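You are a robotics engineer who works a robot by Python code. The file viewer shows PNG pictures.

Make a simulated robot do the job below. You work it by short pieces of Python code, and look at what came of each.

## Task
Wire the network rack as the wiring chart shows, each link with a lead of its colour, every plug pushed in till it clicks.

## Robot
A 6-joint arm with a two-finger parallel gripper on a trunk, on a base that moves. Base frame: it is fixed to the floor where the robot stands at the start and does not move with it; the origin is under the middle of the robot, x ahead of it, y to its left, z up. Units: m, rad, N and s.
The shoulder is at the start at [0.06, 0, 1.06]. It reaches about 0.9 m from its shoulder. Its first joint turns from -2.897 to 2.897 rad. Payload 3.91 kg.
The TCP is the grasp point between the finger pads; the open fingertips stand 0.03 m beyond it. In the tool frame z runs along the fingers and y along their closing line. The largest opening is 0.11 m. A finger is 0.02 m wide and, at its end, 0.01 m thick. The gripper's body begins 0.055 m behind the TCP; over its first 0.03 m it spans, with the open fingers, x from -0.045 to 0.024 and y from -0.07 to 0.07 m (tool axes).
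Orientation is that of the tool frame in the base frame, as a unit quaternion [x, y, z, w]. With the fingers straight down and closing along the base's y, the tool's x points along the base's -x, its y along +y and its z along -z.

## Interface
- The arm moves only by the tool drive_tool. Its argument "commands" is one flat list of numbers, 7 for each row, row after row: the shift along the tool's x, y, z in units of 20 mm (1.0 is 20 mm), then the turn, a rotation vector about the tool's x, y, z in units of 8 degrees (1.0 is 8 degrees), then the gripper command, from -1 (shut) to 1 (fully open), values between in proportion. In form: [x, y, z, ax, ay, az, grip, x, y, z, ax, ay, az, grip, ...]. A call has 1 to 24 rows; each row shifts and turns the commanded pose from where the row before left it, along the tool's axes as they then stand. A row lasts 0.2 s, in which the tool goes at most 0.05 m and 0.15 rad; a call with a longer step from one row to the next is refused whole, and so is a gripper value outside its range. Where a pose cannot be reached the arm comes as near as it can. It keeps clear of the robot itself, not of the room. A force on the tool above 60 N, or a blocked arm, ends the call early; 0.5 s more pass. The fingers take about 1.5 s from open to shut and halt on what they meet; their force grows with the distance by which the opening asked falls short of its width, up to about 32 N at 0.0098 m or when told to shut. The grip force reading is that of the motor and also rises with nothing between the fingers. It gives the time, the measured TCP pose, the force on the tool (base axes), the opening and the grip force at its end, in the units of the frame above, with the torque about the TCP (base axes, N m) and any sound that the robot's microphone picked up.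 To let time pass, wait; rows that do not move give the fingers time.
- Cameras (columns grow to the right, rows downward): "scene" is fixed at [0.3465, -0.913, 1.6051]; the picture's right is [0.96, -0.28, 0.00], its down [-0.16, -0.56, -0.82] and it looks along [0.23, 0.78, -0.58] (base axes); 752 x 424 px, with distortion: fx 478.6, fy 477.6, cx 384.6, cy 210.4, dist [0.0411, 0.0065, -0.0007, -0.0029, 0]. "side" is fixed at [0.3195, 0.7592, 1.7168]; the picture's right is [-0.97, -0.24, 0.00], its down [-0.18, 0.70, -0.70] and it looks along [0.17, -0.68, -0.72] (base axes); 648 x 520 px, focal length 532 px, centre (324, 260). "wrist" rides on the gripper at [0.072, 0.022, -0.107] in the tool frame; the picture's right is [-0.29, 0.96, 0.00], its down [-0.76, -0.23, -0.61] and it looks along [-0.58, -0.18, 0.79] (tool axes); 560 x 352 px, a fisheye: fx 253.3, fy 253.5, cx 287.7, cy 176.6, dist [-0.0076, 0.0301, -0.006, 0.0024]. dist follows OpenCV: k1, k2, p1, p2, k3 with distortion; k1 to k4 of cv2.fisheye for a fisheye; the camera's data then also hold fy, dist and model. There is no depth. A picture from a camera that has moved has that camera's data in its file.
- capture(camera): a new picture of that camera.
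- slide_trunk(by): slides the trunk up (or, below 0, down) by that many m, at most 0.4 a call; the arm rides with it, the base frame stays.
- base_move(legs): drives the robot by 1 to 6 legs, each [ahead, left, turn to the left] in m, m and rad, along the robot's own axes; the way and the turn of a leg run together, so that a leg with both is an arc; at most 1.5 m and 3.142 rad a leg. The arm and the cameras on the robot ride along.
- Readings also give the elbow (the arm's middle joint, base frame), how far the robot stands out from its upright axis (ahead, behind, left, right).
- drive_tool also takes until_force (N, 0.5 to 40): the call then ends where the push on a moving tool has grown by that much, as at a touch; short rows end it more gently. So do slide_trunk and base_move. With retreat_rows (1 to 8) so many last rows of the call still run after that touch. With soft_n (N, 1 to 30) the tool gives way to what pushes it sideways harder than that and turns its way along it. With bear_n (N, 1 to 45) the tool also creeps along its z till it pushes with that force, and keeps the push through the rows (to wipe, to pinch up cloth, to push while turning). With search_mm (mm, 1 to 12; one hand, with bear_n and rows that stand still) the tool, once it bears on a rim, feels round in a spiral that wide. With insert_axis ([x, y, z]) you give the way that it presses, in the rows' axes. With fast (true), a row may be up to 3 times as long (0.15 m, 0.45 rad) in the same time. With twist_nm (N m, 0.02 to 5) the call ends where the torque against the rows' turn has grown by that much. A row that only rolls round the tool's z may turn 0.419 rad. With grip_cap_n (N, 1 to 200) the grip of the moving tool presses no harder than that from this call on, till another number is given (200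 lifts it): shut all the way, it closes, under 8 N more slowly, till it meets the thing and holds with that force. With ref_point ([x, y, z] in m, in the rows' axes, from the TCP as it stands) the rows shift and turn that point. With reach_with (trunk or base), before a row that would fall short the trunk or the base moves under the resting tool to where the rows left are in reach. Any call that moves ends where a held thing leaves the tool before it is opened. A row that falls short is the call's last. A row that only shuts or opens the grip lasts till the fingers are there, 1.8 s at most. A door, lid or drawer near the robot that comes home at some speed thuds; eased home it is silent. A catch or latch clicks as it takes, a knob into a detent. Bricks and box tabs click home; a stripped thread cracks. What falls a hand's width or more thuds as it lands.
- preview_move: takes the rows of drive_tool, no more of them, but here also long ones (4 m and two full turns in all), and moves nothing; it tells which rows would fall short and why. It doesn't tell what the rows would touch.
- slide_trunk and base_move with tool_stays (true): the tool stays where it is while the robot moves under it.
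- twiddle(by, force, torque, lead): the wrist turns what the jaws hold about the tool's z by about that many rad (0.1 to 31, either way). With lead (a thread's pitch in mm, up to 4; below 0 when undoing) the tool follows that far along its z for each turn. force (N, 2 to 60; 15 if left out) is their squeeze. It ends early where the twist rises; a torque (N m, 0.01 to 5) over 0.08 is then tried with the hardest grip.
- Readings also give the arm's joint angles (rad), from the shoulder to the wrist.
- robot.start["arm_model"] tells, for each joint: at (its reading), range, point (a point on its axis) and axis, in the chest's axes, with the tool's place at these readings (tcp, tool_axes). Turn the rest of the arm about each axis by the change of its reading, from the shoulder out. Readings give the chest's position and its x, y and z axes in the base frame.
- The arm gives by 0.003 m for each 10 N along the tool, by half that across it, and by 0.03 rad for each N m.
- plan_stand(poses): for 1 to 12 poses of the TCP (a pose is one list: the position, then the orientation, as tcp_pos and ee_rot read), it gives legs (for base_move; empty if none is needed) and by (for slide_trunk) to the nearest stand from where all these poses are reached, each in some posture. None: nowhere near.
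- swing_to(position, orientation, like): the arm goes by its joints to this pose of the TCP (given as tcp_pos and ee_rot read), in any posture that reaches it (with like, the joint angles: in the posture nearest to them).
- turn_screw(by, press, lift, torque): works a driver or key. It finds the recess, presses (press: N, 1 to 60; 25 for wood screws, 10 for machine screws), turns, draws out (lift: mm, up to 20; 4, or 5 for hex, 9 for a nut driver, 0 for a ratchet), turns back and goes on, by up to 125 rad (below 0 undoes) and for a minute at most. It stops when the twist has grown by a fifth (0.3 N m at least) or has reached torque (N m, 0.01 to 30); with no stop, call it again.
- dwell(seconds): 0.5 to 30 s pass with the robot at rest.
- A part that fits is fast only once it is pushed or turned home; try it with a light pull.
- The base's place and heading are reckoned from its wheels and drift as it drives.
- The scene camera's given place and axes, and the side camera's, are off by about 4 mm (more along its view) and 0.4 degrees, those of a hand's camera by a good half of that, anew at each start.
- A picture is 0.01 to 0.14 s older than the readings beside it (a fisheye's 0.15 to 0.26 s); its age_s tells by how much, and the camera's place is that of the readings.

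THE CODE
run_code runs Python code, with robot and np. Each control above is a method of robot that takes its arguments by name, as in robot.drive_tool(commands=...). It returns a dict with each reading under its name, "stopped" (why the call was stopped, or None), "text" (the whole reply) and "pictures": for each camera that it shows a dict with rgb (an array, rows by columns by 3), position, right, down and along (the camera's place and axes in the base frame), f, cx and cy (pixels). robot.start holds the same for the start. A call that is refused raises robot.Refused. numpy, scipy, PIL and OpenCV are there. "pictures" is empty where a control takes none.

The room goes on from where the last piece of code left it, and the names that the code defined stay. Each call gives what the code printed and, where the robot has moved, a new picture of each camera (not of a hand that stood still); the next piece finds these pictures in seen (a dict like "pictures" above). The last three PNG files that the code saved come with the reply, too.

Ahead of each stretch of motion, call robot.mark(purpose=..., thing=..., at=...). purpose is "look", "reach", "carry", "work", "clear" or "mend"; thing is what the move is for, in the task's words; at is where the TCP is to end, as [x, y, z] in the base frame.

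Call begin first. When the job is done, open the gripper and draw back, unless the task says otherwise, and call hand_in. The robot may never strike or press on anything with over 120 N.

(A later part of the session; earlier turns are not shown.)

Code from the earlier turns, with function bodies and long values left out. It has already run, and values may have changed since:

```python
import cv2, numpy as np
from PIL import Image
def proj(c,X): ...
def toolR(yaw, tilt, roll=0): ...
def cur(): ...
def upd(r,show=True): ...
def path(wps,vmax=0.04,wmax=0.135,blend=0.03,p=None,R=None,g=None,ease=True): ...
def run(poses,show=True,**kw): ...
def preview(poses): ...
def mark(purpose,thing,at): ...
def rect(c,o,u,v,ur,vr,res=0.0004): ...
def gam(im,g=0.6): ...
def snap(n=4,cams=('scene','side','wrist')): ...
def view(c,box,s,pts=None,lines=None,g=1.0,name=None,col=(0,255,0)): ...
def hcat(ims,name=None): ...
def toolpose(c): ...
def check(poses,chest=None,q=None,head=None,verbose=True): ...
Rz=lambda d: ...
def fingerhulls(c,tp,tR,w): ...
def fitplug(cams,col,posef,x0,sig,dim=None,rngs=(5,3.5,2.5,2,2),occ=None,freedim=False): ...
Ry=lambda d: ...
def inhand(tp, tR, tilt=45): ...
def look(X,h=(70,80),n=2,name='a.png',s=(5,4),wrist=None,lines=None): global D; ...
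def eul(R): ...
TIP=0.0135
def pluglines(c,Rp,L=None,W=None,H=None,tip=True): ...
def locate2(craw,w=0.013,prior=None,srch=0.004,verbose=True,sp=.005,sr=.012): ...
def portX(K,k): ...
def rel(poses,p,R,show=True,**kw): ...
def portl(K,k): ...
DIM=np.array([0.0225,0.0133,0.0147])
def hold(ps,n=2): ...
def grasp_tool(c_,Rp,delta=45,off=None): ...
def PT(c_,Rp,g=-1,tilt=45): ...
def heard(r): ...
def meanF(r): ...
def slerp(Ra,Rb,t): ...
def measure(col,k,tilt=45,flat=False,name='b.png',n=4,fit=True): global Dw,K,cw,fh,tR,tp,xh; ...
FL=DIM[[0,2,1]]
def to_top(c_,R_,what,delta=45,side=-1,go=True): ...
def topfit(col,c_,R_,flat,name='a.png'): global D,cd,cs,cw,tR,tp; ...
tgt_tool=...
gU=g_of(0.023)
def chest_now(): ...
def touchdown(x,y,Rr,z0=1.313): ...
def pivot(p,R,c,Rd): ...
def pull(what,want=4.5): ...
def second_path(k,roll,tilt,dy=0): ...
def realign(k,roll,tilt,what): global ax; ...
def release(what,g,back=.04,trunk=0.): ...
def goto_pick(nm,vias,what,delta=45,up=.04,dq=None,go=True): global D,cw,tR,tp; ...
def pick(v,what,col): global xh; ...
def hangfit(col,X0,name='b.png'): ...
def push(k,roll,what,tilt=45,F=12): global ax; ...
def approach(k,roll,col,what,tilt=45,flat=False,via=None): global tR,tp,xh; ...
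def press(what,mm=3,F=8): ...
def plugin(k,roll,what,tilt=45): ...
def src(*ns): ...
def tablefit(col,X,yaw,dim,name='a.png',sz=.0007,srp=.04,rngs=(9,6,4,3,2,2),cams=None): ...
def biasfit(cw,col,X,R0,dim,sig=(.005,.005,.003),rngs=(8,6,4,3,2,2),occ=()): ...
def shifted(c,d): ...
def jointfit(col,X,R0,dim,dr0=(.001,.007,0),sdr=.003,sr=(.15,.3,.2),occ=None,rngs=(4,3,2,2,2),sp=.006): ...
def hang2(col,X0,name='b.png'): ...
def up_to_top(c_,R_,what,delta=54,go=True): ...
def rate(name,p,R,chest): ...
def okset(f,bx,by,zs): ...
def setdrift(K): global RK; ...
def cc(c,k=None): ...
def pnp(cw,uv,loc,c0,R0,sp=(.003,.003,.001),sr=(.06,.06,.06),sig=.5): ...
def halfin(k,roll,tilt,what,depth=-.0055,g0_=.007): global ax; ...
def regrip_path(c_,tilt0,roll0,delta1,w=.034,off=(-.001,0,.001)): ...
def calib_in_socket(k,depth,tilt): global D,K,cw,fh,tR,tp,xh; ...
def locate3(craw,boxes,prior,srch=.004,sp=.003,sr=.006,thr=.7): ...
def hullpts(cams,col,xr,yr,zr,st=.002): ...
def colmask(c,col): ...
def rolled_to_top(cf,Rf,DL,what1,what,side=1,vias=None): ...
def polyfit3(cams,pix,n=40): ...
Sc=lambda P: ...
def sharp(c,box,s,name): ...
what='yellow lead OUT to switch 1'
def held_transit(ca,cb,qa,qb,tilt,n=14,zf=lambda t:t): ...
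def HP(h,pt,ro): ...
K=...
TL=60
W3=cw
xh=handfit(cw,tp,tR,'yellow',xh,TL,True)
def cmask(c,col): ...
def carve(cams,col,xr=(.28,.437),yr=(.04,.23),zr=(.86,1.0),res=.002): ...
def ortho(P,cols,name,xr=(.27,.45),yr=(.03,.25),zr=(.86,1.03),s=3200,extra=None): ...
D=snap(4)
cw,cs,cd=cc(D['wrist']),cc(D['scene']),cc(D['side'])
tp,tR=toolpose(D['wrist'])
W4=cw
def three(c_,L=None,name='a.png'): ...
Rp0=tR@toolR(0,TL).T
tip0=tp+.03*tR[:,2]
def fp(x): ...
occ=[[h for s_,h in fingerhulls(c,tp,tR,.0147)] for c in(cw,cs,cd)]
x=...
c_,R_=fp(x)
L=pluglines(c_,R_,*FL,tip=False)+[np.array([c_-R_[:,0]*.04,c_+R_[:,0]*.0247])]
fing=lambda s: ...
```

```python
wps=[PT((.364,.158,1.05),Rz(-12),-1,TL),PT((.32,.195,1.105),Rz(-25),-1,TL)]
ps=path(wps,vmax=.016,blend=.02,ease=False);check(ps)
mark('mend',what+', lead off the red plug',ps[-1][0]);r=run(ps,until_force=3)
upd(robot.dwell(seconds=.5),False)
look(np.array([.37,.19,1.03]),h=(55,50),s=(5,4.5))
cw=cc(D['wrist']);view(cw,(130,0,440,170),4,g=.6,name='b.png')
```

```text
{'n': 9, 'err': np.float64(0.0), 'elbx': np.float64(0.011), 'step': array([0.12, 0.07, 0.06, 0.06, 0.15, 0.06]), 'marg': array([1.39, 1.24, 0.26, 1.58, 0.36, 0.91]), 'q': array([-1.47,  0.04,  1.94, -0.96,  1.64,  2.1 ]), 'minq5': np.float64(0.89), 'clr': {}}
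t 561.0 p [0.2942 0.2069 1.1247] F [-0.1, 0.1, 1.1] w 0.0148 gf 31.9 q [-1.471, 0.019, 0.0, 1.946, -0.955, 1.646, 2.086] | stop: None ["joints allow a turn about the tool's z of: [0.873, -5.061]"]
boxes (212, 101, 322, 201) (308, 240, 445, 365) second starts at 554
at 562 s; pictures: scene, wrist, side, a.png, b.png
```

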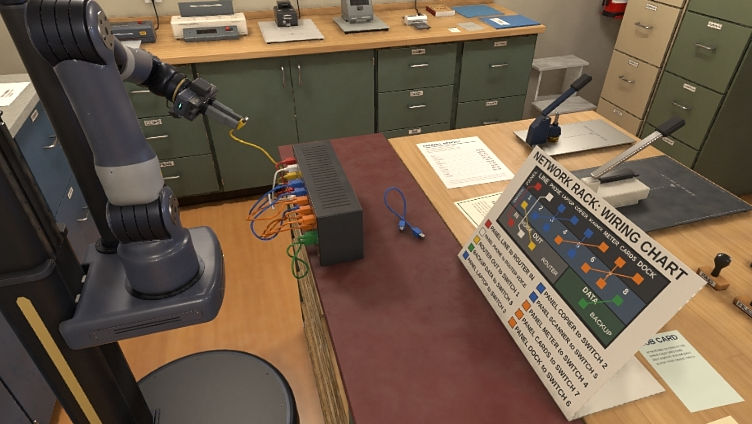

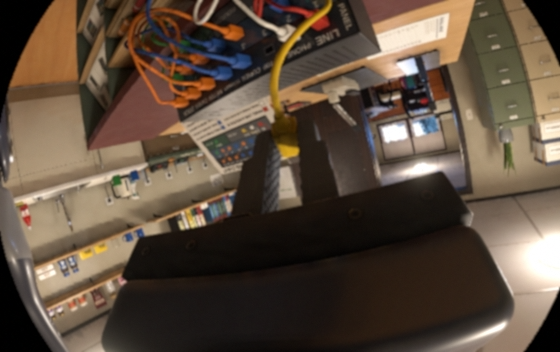

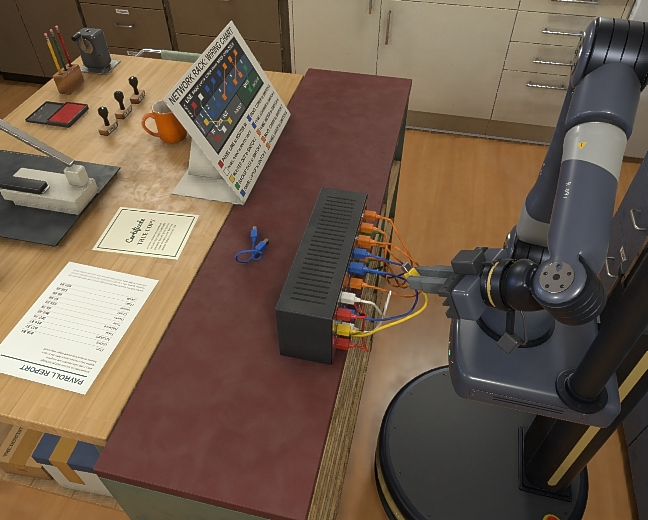

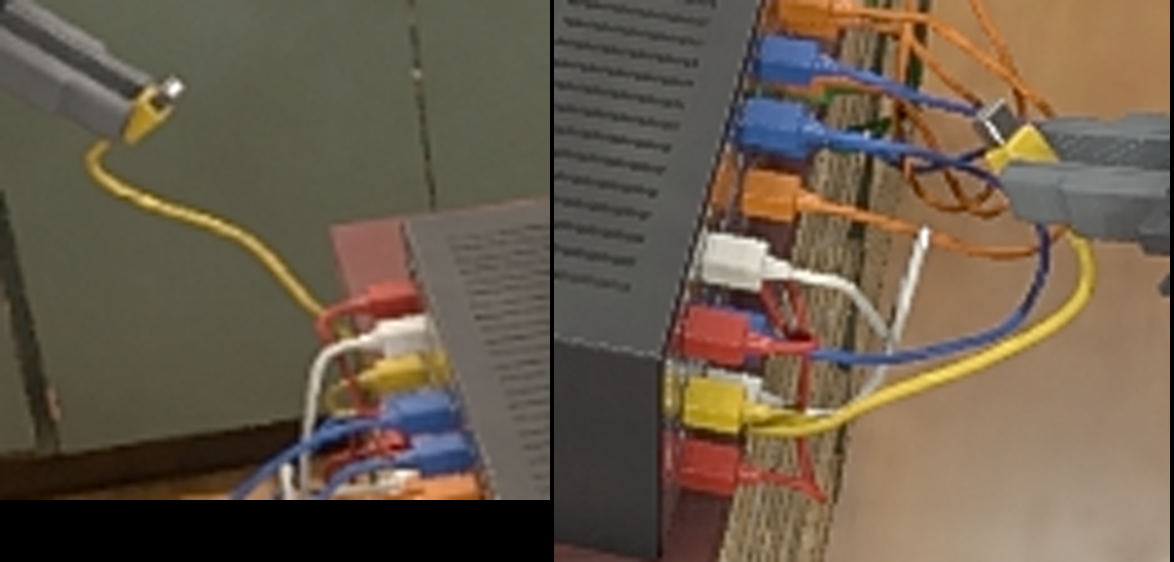

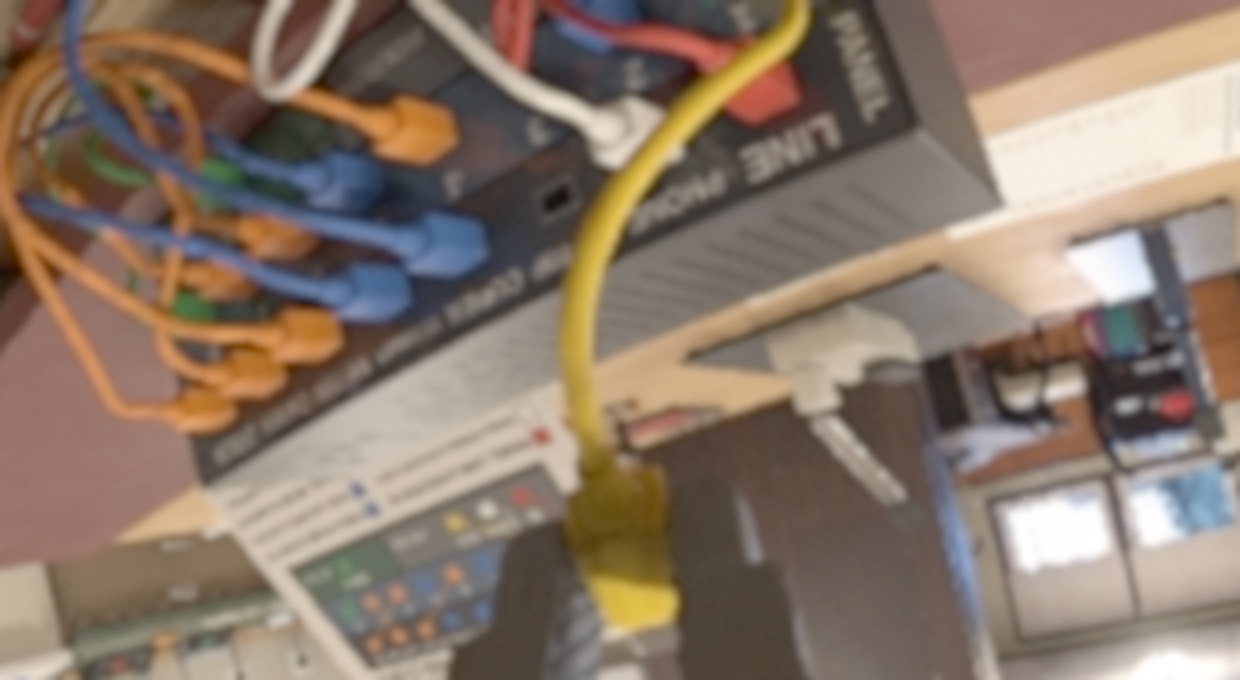

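```python
D=snap(4);cw,cs,cd=cc(D['wrist']),cc(D['scene']),cc(D['side']);tp,tR=toolpose(D['wrist']);W5=cw
hcat([view(W,(255,105,320,170),7,g=.55) for W in(W3,W4,W5)],'b.png')
Rp0=tR@toolR(0,TL).T;tip0=tp+.03*tR[:,2]
occ=[[h for s_,h in fingerhulls(c,tp,tR,.0147)] for c in(cw,cs,cd)]
for c in(cs,cd):c['sig']=.7
for x0 in([-.001,.002,-45,0],[.001,-.001,-30,0]):
    x,o=fitplug([cw,cs,cd],'yellow',fp,x0,[.004,.004,12,.0004],dim=FL,rngs=(5,4,3,2,2),occ=occ);print(x,o['med'],o['n'])
    x2,o=fitplug([cw],'yellow',fp,x0,[.004,.004,12,.0004],dim=FL,rngs=(5,4,3,2,2),occ=occ);print('wrist only',x2,o['med'],o['n'])
c_,R_=fp(x);L=pluglines(c_,R_,*FL,tip=False)+[np.array([c_-R_[:,0]*.04,c_+R_[:,0]*.0247])]
three(c_,L+fing(.0074)+fing(-.0074));three(c_,None,'c.png')
```

```text
[  0.0033  -0.001  -36.6828  -0.0001] 0.24106357942386014 [21, 7, 11]
wrist only [  0.0093  -0.0018 -73.1005  -0.0011] 0.13153236405201635 [19]
[  0.0033  -0.001  -36.3885  -0.0001] 0.20960127329252576 [21, 7, 11]
wrist only [  0.0017  -0.001  -34.9071   0.0002] 0.06110647909885256 [20]
at 562 s; pictures: b.png, a.png, c.png
```

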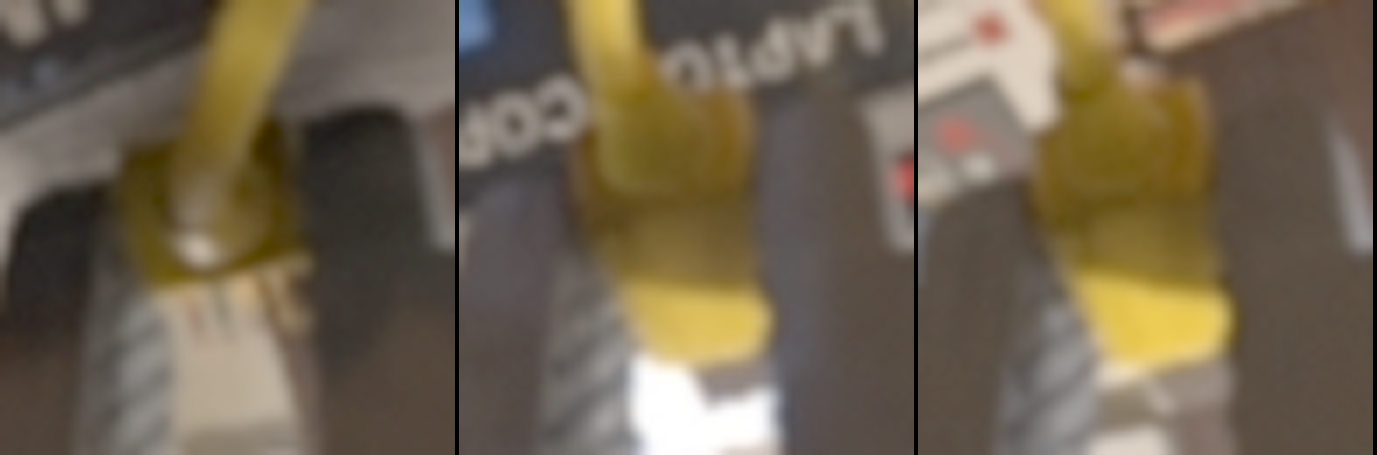

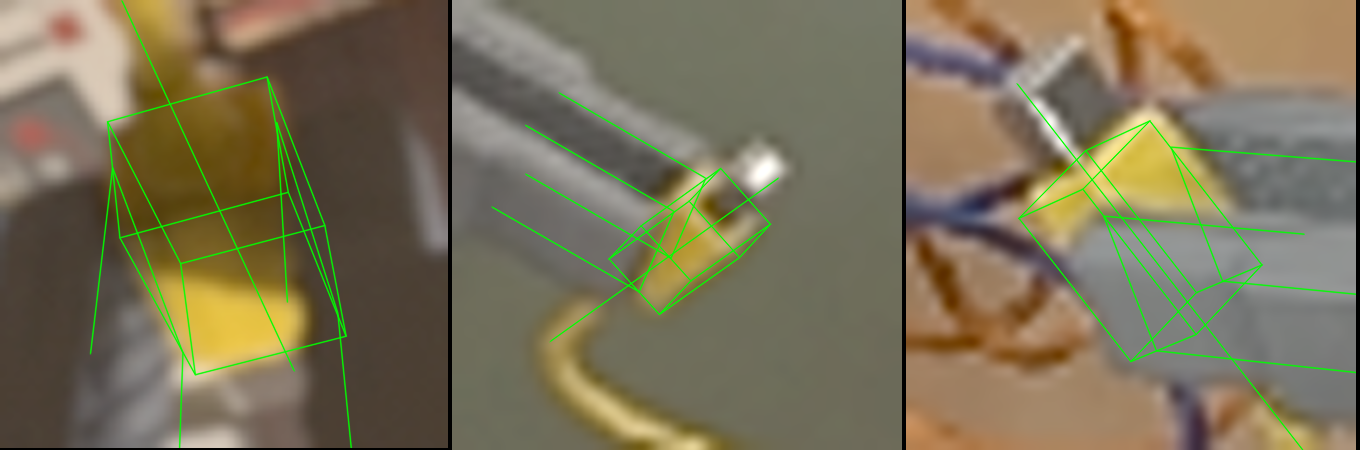

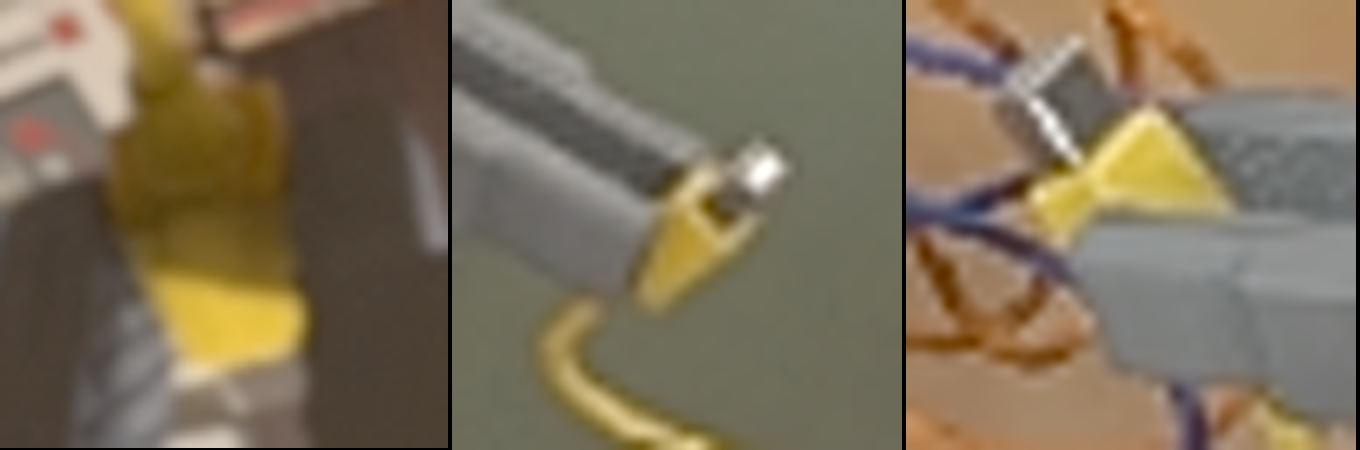

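```python
for W,nm in((W4,'W4'),(W5,'W5')):
    tp_,tR_=toolpose(W) if False else (W['tp'],W['tR'])
    Rp0=tR_@toolR(0,TL).T;tip0=tp_+.03*tR_[:,2]
    oc=[[h for s_,h in fingerhulls(W,tp_,tR_,.0147)]]
    for x0 in([.0015,-.001,-35,-.0003],[.001,-.001,-39,-.0003]):
        x2,o=fitplug([W],'yellow',fp,x0,[.001,.002,3,.0003],dim=FL+.0003,rngs=(3,2,2),occ=oc);print(nm,x2,round(o['med'],2),o['n'])
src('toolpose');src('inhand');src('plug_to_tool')
# the scene camera sees the hand side-on: angle between finger edge and plug
tp,tR=toolpose(D['wrist']);Rp0=tR@toolR(0,TL).T;tip0=tp+.03*tR[:,2]
im=rect(cs,tip0-Rp0[:,1]*.0073+Rp0@[-.05,0,.04],Rp0[:,0],-Rp0[:,2],(0,.09),(0,.08),.00015)
im2=rect(cd,tip0+Rp0[:,1]*.0073+Rp0@[-.05,0,.04],Rp0[:,0],-Rp0[:,2],(0,.09),(0,.08),.00015)
hcat([gam(im,.7),gam(im2,.7)],'a.png')
```

```text
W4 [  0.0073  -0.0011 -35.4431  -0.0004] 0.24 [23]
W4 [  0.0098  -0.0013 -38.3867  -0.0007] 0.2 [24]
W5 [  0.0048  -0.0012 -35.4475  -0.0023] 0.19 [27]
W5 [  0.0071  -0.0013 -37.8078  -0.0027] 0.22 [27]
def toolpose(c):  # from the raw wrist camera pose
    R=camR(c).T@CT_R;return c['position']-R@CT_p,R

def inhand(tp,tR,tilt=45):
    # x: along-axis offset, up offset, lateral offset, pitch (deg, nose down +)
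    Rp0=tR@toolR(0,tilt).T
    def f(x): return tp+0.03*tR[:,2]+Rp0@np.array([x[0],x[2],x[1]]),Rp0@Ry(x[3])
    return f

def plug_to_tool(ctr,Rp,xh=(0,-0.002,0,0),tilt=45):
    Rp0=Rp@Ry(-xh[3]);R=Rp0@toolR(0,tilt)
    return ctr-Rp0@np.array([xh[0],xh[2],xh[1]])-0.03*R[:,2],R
at 562 s; pictures: a.png
```

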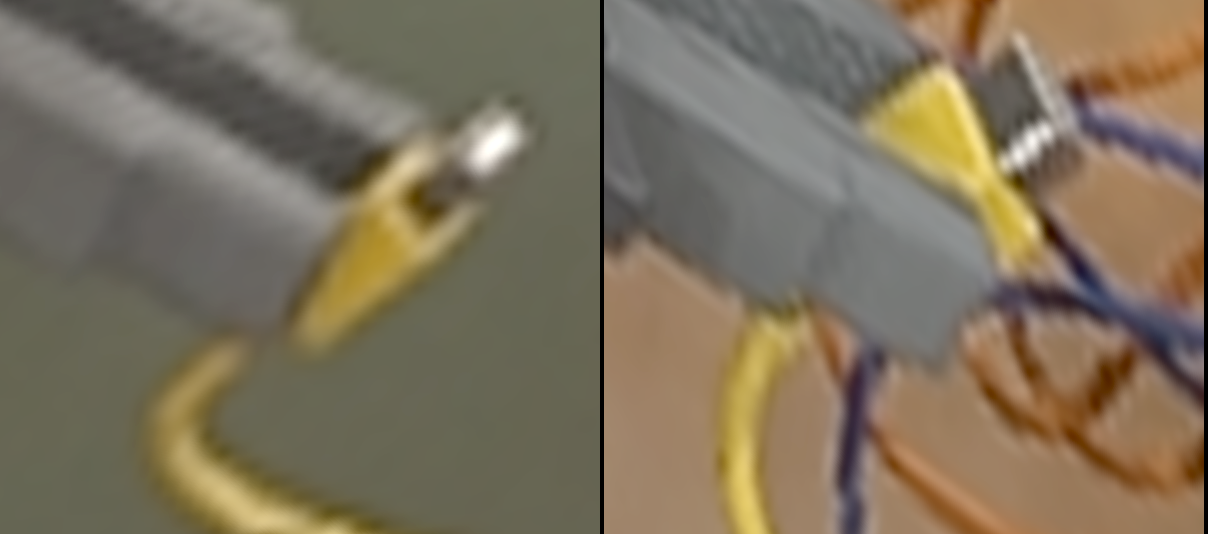

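```python
TL=23;xh=np.array([.0011,-.0018,-.0003,0]);K=locate2(snap(1,('wrist',))['wrist'],verbose=True) if False else K
print(portX(K,(0,2)),eul(K[0]))
fin=tgt_tool(K,(0,2),.010,0,xh,TL);p,R=cur()
ps=path([(PT((.365,.155,1.035),K[0],-1,TL)[0],slerp(R,fin[1],.7),-1),(fin[0]+[-.012,.003,.006],fin[1],-1),(*fin,-1)],vmax=.018,wmax=.12,blend=.015);o=check(ps);preview(ps);print(o['Q'].round(2))
c_=portX(K,(0,2))-K[0][:,0]*(TIP+DIM[0]/2-.005)
o2=check([(*grasp_tool(c_,K[0],d,np.zeros(3)),gU) for d in np.linspace(67,32,8)],q=o['Q'][-1]);print(o2['Q'].round(2))
```

```text
[0.4412 0.1238 0.9892] [1.7 0.1 0.1]
{'n': 11, 'err': np.float64(0.0), 'elbx': np.float64(-0.006), 'step': array([0.12, 0.05, 0.04, 0.11, 0.11, 0.18]), 'marg': array([1.42, 1.29, 0.55, 1.92, 0.42, 0.96]), 'q': array([-0.5 , -0.07,  2.09, -0.26,  0.78,  0.64]), 'minq5': np.float64(0.68), 'clr': {('rack', 'fing'): (0.025, 10)}}
11 every row is in reach
[[-1.47  0.02  1.95 -0.96  1.64  2.09]
 [-1.44 -0.    1.96 -0.94  1.59  2.04]
 [-1.37 -0.05  2.   -0.91  1.48  1.95]
 [-1.28 -0.1   2.03 -0.87  1.37  1.83]
 [-1.18 -0.14  2.06 -0.82  1.25  1.7 ]
 [-1.07 -0.17  2.08 -0.74  1.14  1.53]
 [-0.94 -0.18  2.09 -0.65  1.04  1.35]
 [-0.82 -0.17  2.1  -0.55  0.96  1.17]
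 [-0.71 -0.16  2.1  -0.45  0.89  0.99]
 [-0.61 -0.13  2.1  -0.35  0.83  0.81]
 [-0.52 -0.09  2.1  -0.27  0.8   0.67]
 [-0.5  -0.07  2.09 -0.26  0.78  0.64]]
{'n': 8, 'err': np.float64(0.0), 'elbx': np.float64(0.006), 'step': array([0.05, 0.05, 0.06, 0.28, 0.09, 0.31]), 'marg': array([2.09, 1.37, 0.21, 1.12, 1.25, 0.75]), 'q': array([-0.78, -0.03,  2.44, -1.74,  0.63,  2.25]), 'minq5': np.float64(0.4), 'clr': {('rack', 'fing'): (0.009, 0)}}
[[-0.5  -0.07  2.09 -0.26  0.78  0.64]
 [-0.47 -0.02  2.06 -0.25  0.75  0.61]
 [-0.51 -0.05  2.12 -0.36  0.67  0.73]
 [-0.55 -0.08  2.18 -0.51  0.59  0.89]
 [-0.59 -0.09  2.23 -0.71  0.53  1.11]
 [-0.63 -0.1   2.29 -0.96  0.5   1.38]
 [-0.68 -0.09  2.34 -1.24  0.5   1.68]
 [-0.73 -0.07  2.4  -1.52  0.55  1.99]
 [-0.78 -0.03  2.44 -1.74  0.63  2.25]]
at 562 s; pictures: scene, wrist, side
```

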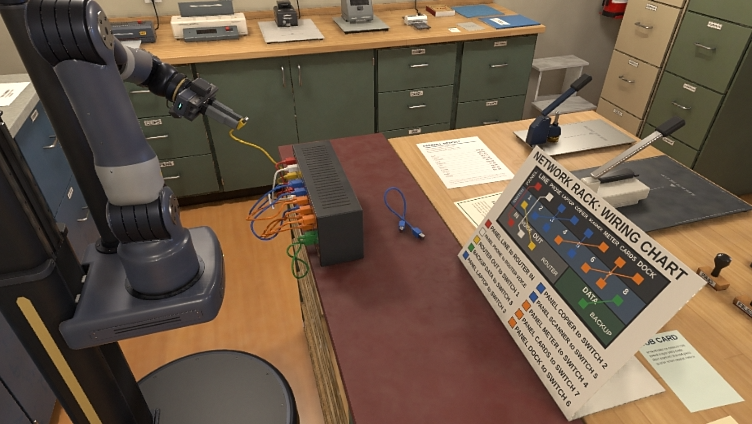

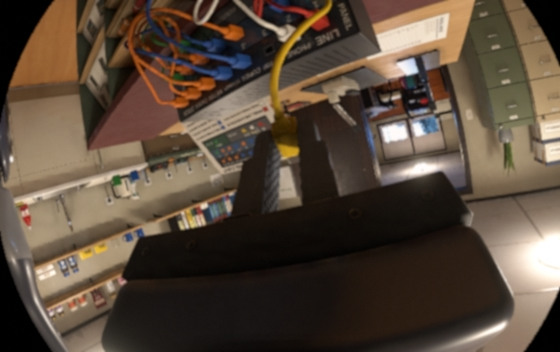

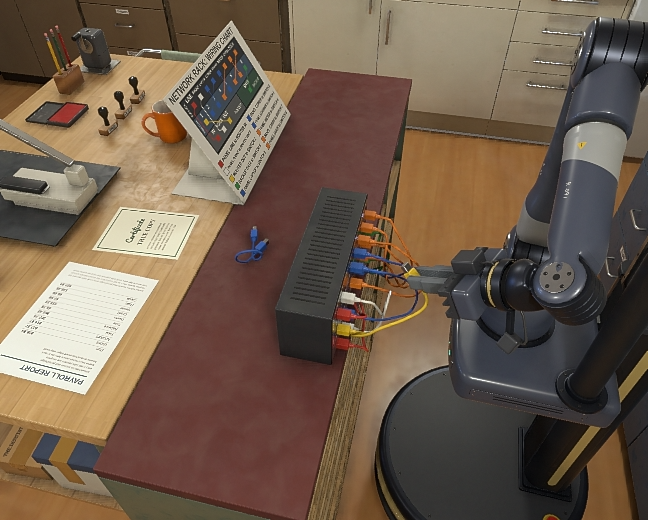

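```python
ps=path([(PT((.35,.145,1.03),K[0],-1,TL)[0],slerp(R,fin[1],.7),-1),(fin[0]+[-.014,.002,.005],fin[1],-1),(*fin,-1)],vmax=.018,wmax=.12,blend=.015);o=check(ps);preview(ps)
mark('mend',what+', regrip second plug',fin[0]);r=run(hold(ps,3))
measure('yellow',(0,2),TL,True,fit=False)
look(np.array([.41,.14,.98]),h=(35,30),s=(8,7));cs,cd=cc(D['scene']),cc(D['side'])
view(cw,(170,20,420,200),4,g=.6,name='c.png')
```

```text
{'n': 11, 'err': np.float64(0.0), 'elbx': np.float64(-0.012), 'step': array([0.13, 0.06, 0.04, 0.11, 0.11, 0.19]), 'marg': array([1.42, 1.24, 0.51, 1.93, 0.42, 0.95]), 'q': array([-0.5 , -0.07,  2.09, -0.26,  0.78,  0.64]), 'minq5': np.float64(0.68), 'clr': {('rack', 'fing'): (0.025, 10)}}
11 every row is in reach
t 565.2 p [0.3947 0.1236 1.0199] F [0.7, 0.1, 0.4] w 0.0148 gf 31.8 q [-0.496, -0.066, 0.0, 2.091, -0.255, 0.77, 0.634] | stop: None ['mean force: [0.06, -0.08, -0.28]', "joints allow a turn about the tool's z of: [2.269, -3.665]"]
patches 7 shift [-0.0006  0.0002 -0.0007] rot [-0.0029 -0.0016 -0.0063] med px 0.18
tip-port [-0.0078 -0.0009  0.0018] [ 0.1 -0.1  0.5]
boxes (252, 146, 322, 206) (314, 257, 402, 332) second starts at 564
at 565 s; pictures: scene, wrist, side, b.png, a.png, c.png
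```

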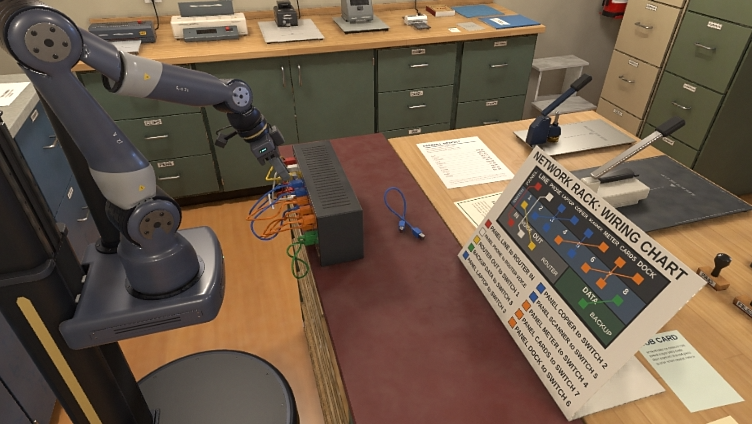

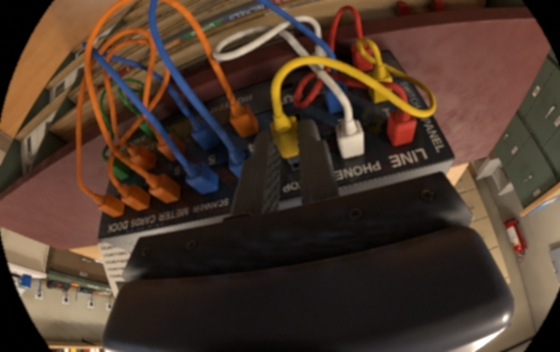

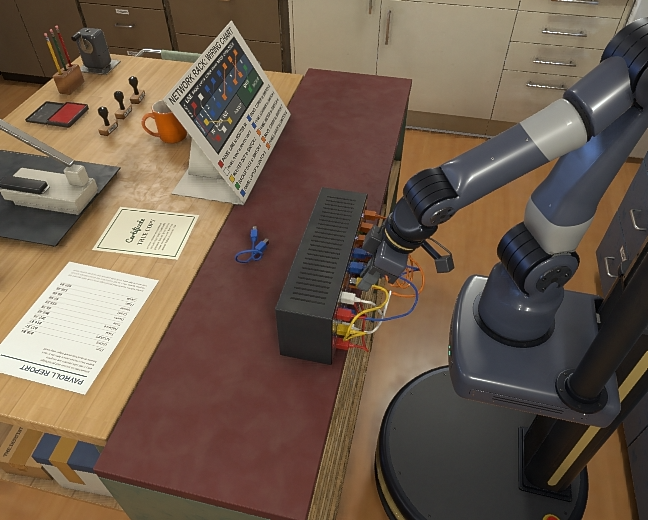

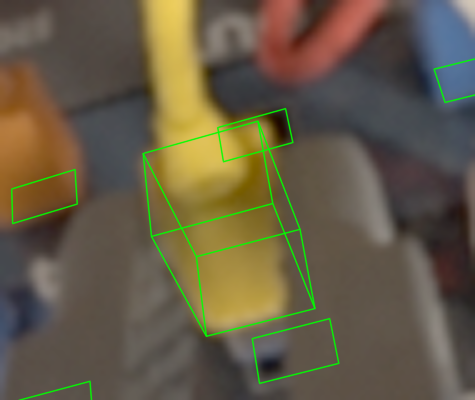

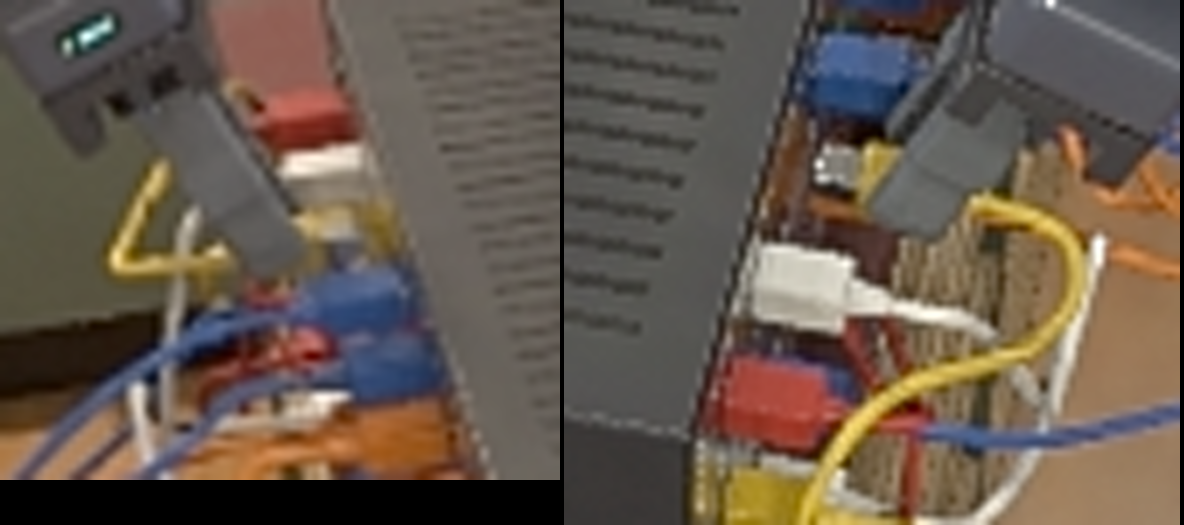

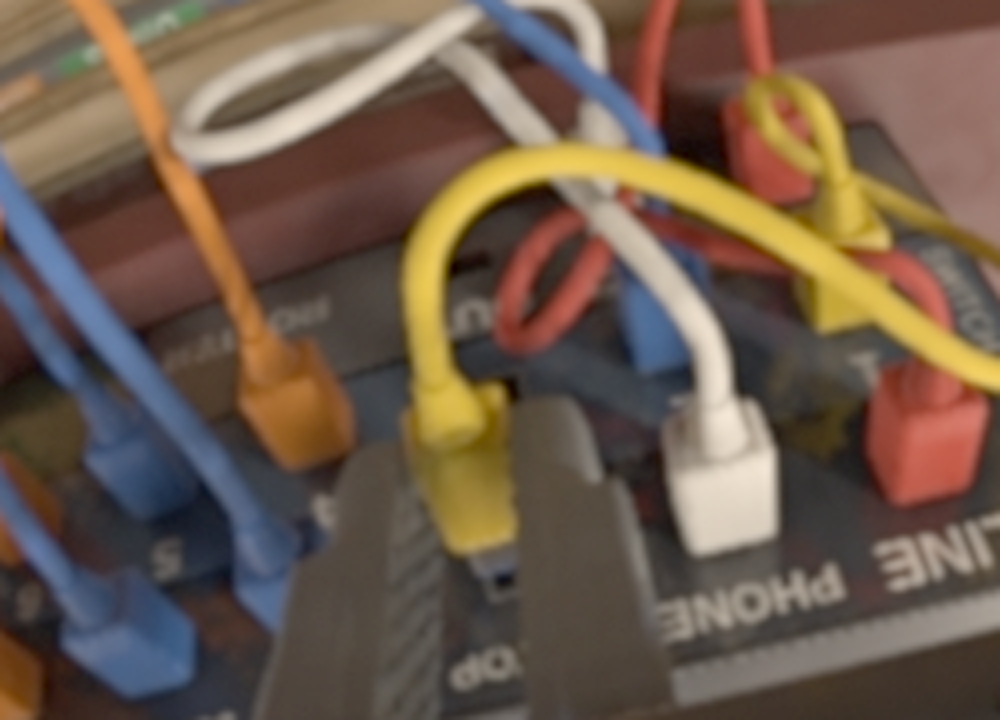

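```python
D=snap(6);cw,cs,cd=cc(D['wrist']),cc(D['scene']),cc(D['side']);tp,tR=toolpose(D['wrist']);fh=inhand(tp,tR,TL);c_,R_=fh(xh)
def tiplines(c,Rp,w=.0112,h=.0068):
    a=np.array([[DIM[0]/2,w/2,h/2],[DIM[0]/2,-w/2,h/2],[DIM[0]/2,-w/2,-h/2],[DIM[0]/2,w/2,-h/2],[DIM[0]/2,w/2,h/2]]);b=a.copy();b[:,0]+=TIP
    return [l@Rp.T+c for l in [b]+[np.array([a[i],b[i]]) for i in range(4)]]
seat=lambda k:portX(K,k)-K[0][:,0]*(DIM[0]/2+.0005)
L=pluglines(c_,R_,*FL,tip=False)+tiplines(c_,R_)+[portl(K,(0,2))]+sum([pluglines(seat(k_),K[0],*FL,tip=False) for k_ in((0,1),(0,3))],[])
X=c_+R_[:,0]*.015;rows=[]
for LL in(L,None):
    ims=[]
    for c in(cw,cs,cd):
        u=proj(c,X)[0];h,s=(22,10) if c.get('model')=='fisheye' else (22,10)
        ims.append(view(c,(u[0]-h,u[1]-h,u[0]+h,u[1]+h),s,g=.6,lines=LL))
    rows.append(np.hstack([im[:440,:440] for im in ims]))
Image.fromarray(np.vstack(rows)).save('a.png')
```

```text
at 565 s; pictures: a.png
```

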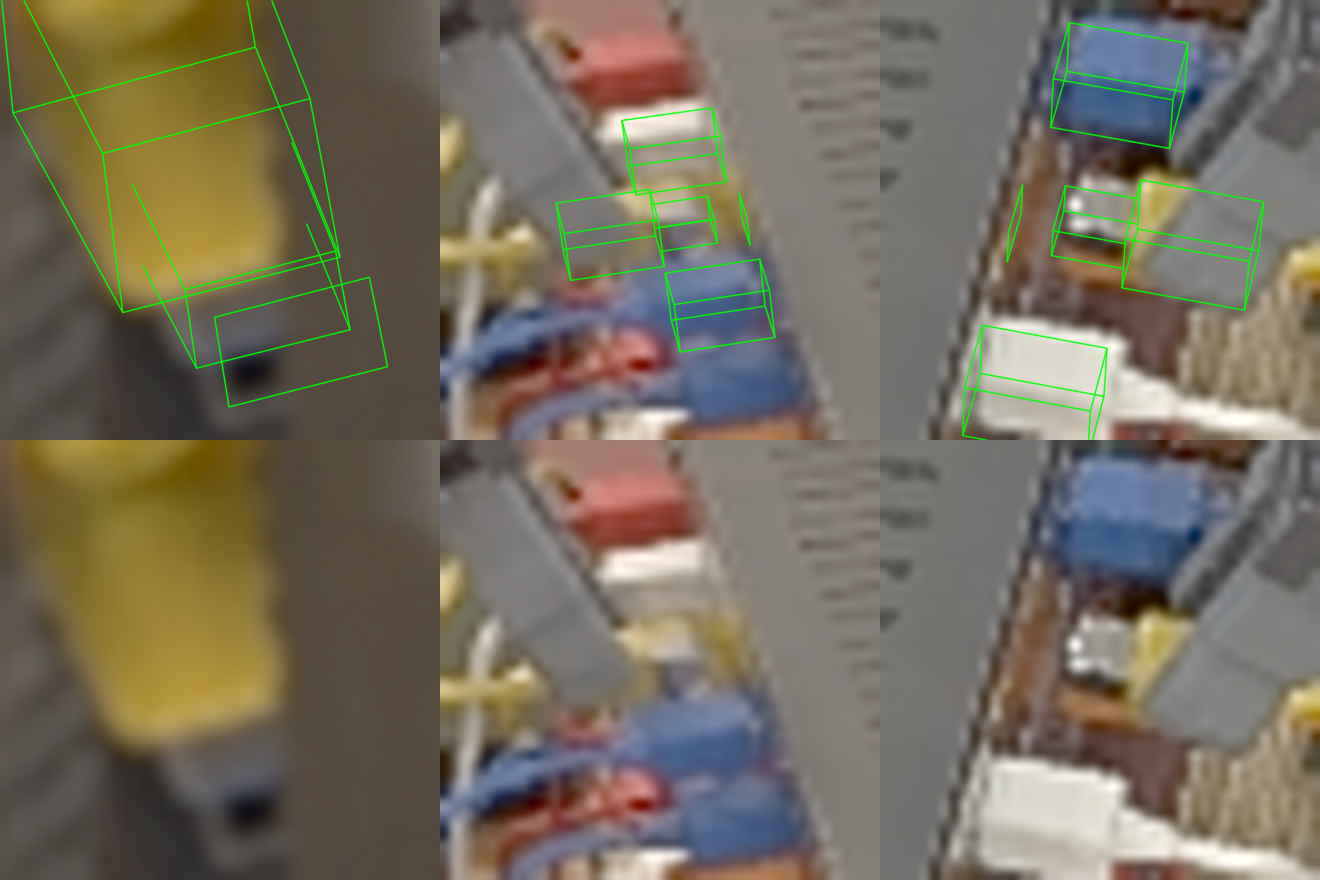

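```python
r=halfin((0,2),0,TL,what+', regrip second plug',depth=-.0058,g0_=.007)
D=snap(4);cw,cs,cd=cc(D['wrist']),cc(D['scene']),cc(D['side']);tp,tR=toolpose(D['wrist']);fh=inhand(tp,tR,TL);c_,R_=fh(xh)
print('tip-port',K[0].T@(c_+R_[:,0]*(TIP+DIM[0]/2)-portX(K,(0,2))),eul(K[0].T@R_))
L=pluglines(c_,R_,*FL,tip=False)+tiplines(c_,R_)+[portl(K,(0,2))]
def six(X,L,name='a.png',h=22,s=10):
    rows=[]
    for LL in(L,None):
        ims=[]
        for c in(cw,cs,cd):
            u=proj(c,X)[0];ims.append(view(c,(u[0]-h,u[1]-h,u[0]+h,u[1]+h),s,g=.6,lines=LL))
        n=int(2*h*s)-int(s);rows.append(np.hstack([im[:n,:n] for im in ims]))
    Image.fromarray(np.vstack(rows)).save(name)
six(c_+R_[:,0]*.01,L)
```

```text
t 567.4 p [0.4028 0.1233 1.0191] F [0.2, 0.8, 1.1] w 0.0148 gf 32.2 q [-0.49, -0.038, 0.0, 2.068, -0.265, 0.771, 0.632] | stop: stopped in row 9: the force on the tool changed by as much as was asked; the commanded pose now lies on the row's line, as far along as the tool got ["joints allow a turn about the tool's z of: [2.269, -3.665]", "stopped in row 9: the force on the tool changed by as much as was asked; the commanded pose now lies on the row's line, as far along as the tool got"]
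short of aim [ 0.0063 -0.0005 -0.0009] [0.2 0.8 1.1] []
tip-port [ 0.0004 -0.0005  0.0014] [ 0.1  0.2 -0.2]
at 567 s; pictures: scene, wrist, side, a.png
```

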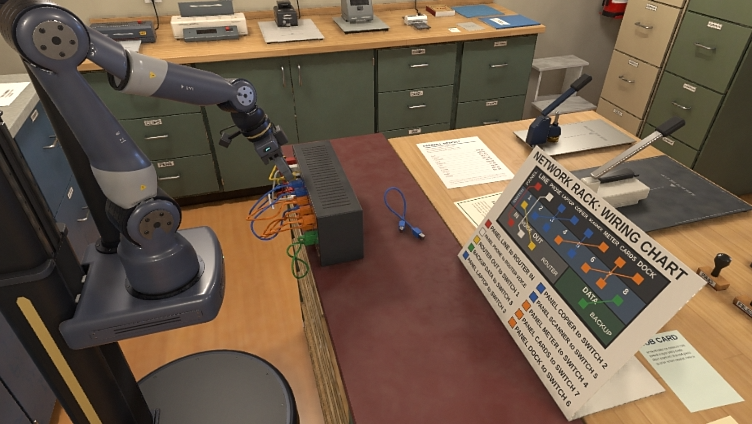

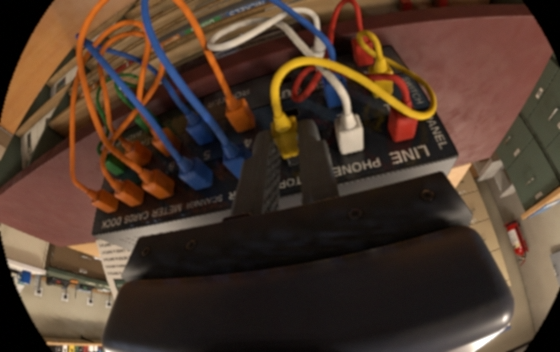

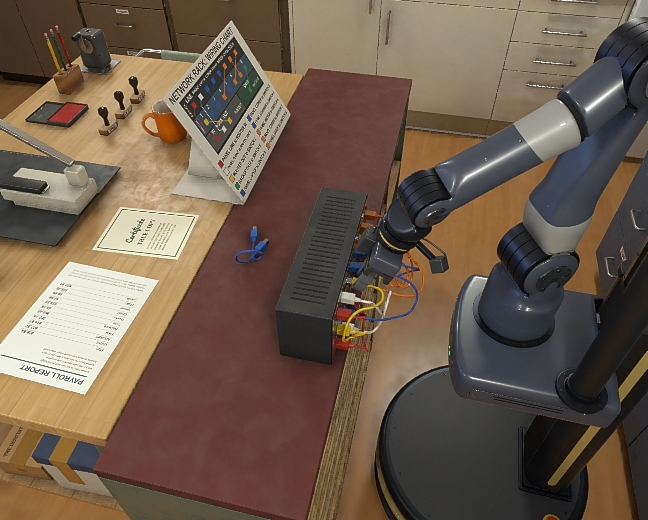

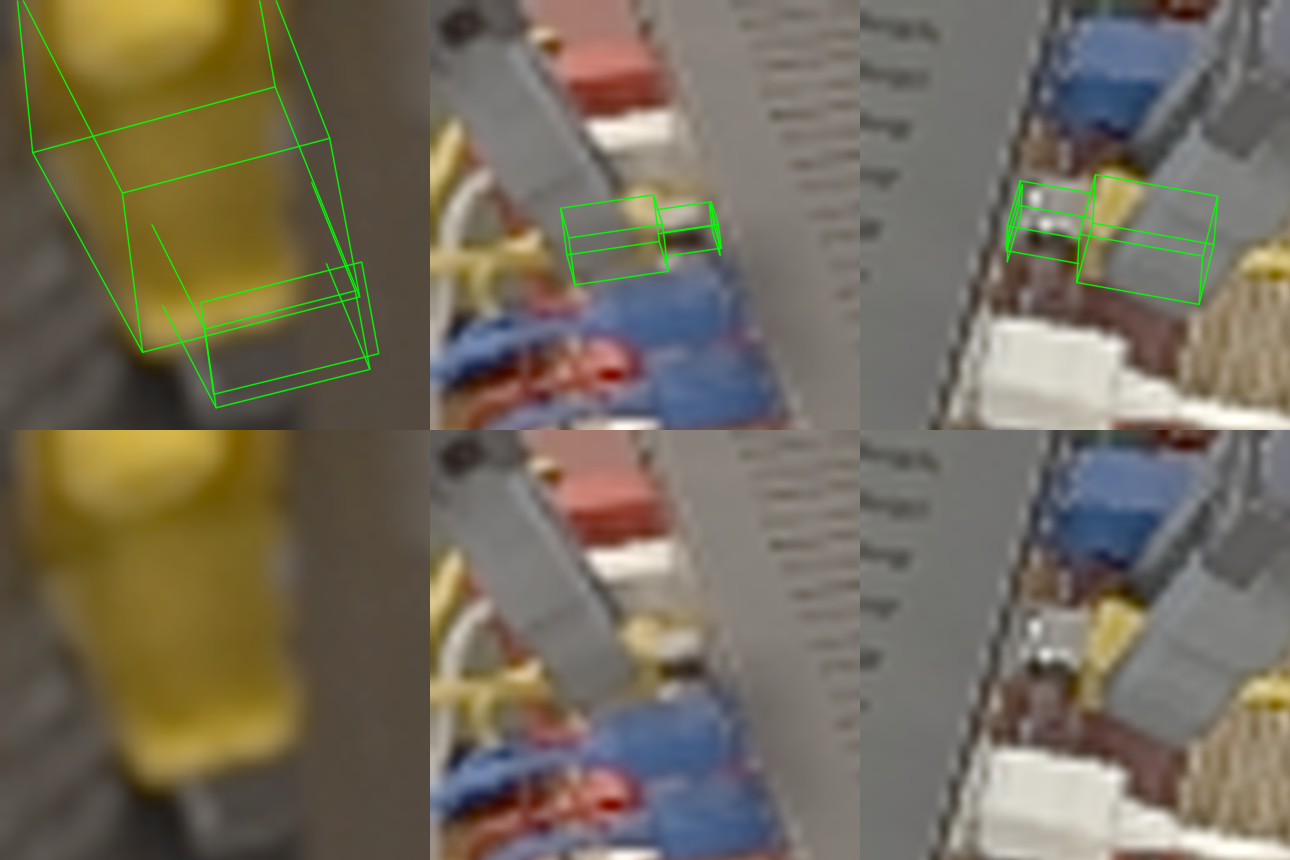

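```python
def nudge_in(k,tilt,dy,dz,gs,what,F=3,purpose='mend',roll=0):
    ps=[]
    for g_ in gs:
        p_,R_=tgt_tool(K,k,g_,roll,xh,tilt);ps.append((p_+K[0]@[0,dy,dz],R_,-1))
    mark(purpose,what,ps[-1][0]);r=rel(hold(ps,2),tp,tR,until_force=F);print('short of aim',(ps[-1][0]-cur()[0])@K[0],meanF(r),heard(r));return r
def state(k,tilt,name='a.png'):
    global D,cw,cs,cd,tp,tR,fh
    D=snap(4);cw,cs,cd=cc(D['wrist']),cc(D['scene']),cc(D['side']);tp,tR=toolpose(D['wrist']);fh=inhand(tp,tR,tilt);c_,R_=fh(xh)
    print('tip-port',K[0].T@(c_+R_[:,0]*(TIP+DIM[0]/2)-portX(K,k)),eul(K[0].T@R_))
    six(c_+R_[:,0]*.01,pluglines(c_,R_,*FL,tip=False)+tiplines(c_,R_)+[portl(K,k)],name)
r=nudge_in((0,2),TL,.0003,-.0009,[.0015,.002,.002,.001,-.001,-.003,-.0045,-.0058],what+', regrip second plug')
state((0,2),TL)
```

```text
t 569.2 p [0.4028 0.1252 1.0162] F [-0.9, -1.0, 0.0] w 0.0148 gf 32.2 q [-0.497, -0.033, 0.0, 2.073, -0.272, 0.764, 0.646] | stop: stopped in row 6: the force on the tool changed by as much as was asked; the commanded pose now lies on the row's line, as far along as the tool got ["joints allow a turn about the tool's z of: [2.269, -3.665]", "stopped in row 6: the force on the tool changed by as much as was asked; the commanded pose now lies on the row's line, as far along as the tool got"]
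short of aim [ 0.0063 -0.0021  0.0011] [-0.9 -1.   0. ] []
tip-port [-0.0018  0.0013 -0.0026] [ 0.2  0.2 -0.1]
at 569 s; pictures: scene, wrist, side, a.png
```

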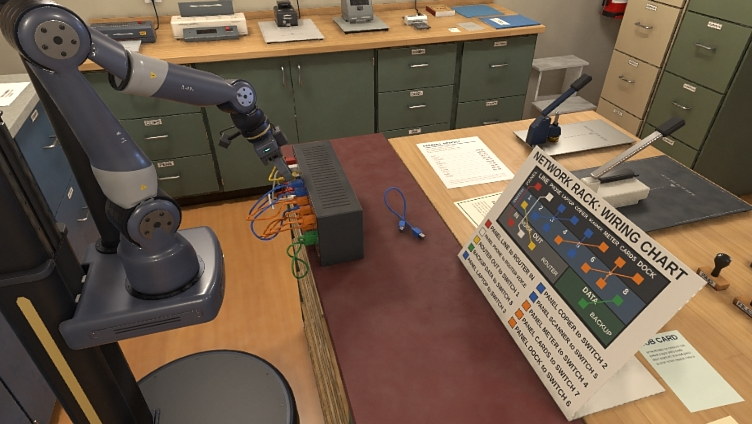

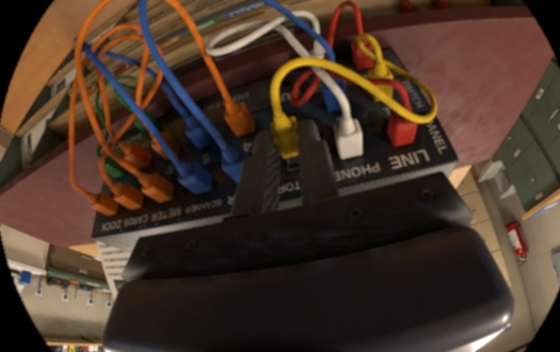

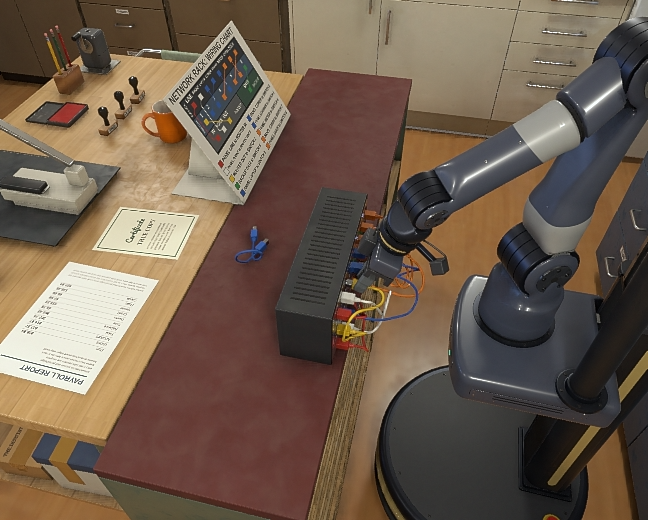

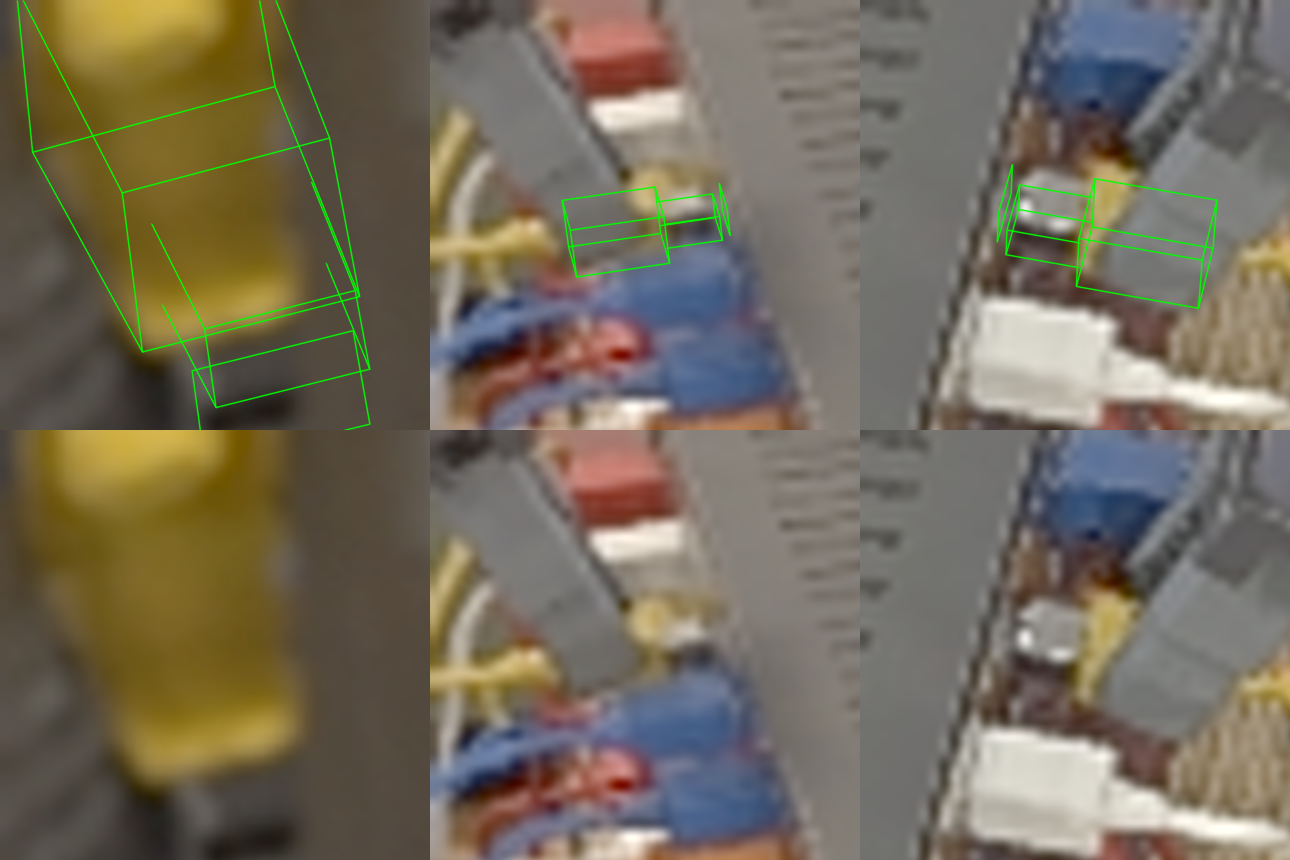

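```python
measure('yellow',(0,2),TL,True,fit=False)
c_,R_=fh(xh);e=K[0].T@(c_+R_[:,0]*(TIP+DIM[0]/2)-portX(K,(0,2)))
d=K[0]@np.array([-.002,-e[1]-.0002,-e[2]+.0002]);print(d)
mark('mend',what+', regrip second plug',cur()[0]+d)
r=rel(hold([(tp+K[0][:,0]*-.0015,tR,-1),(tp+d,tR,-1)],3),tp,tR)
measure('yellow',(0,2),TL,True,fit=False);state((0,2),TL)
```

```text
patches 5 shift [-0.0013  0.0007 -0.0015] rot [ 0.     -0.0046 -0.0086] med px 0.06
tip-port [-0.0011  0.0008 -0.002 ] [ 0.3  0.4 -0.3]
[-0.002  -0.0011  0.0022]
t 570.2 p [0.4001 0.1227 1.0182] F [0.6, 0.4, 0.2] w 0.0148 gf 32.1 q [-0.497, -0.044, 0.0, 2.077, -0.271, 0.771, 0.642] | stop: None ['mean force: [-0.16, -0.12, -0.19]', "joints allow a turn about the tool's z of: [2.269, -3.665]"]
patches 5 shift [-0.001   0.0015 -0.0016] rot [-0.0016 -0.0034 -0.009 ] med px 0.07
tip-port [-0.0034 -0.0003 -0.0004] [ 0.3  0.3 -0.3]
tip-port [-0.0034 -0.0003 -0.0004] [ 0.3  0.3 -0.3]
at 570 s; pictures: scene, wrist, side, b.png, a.png
```

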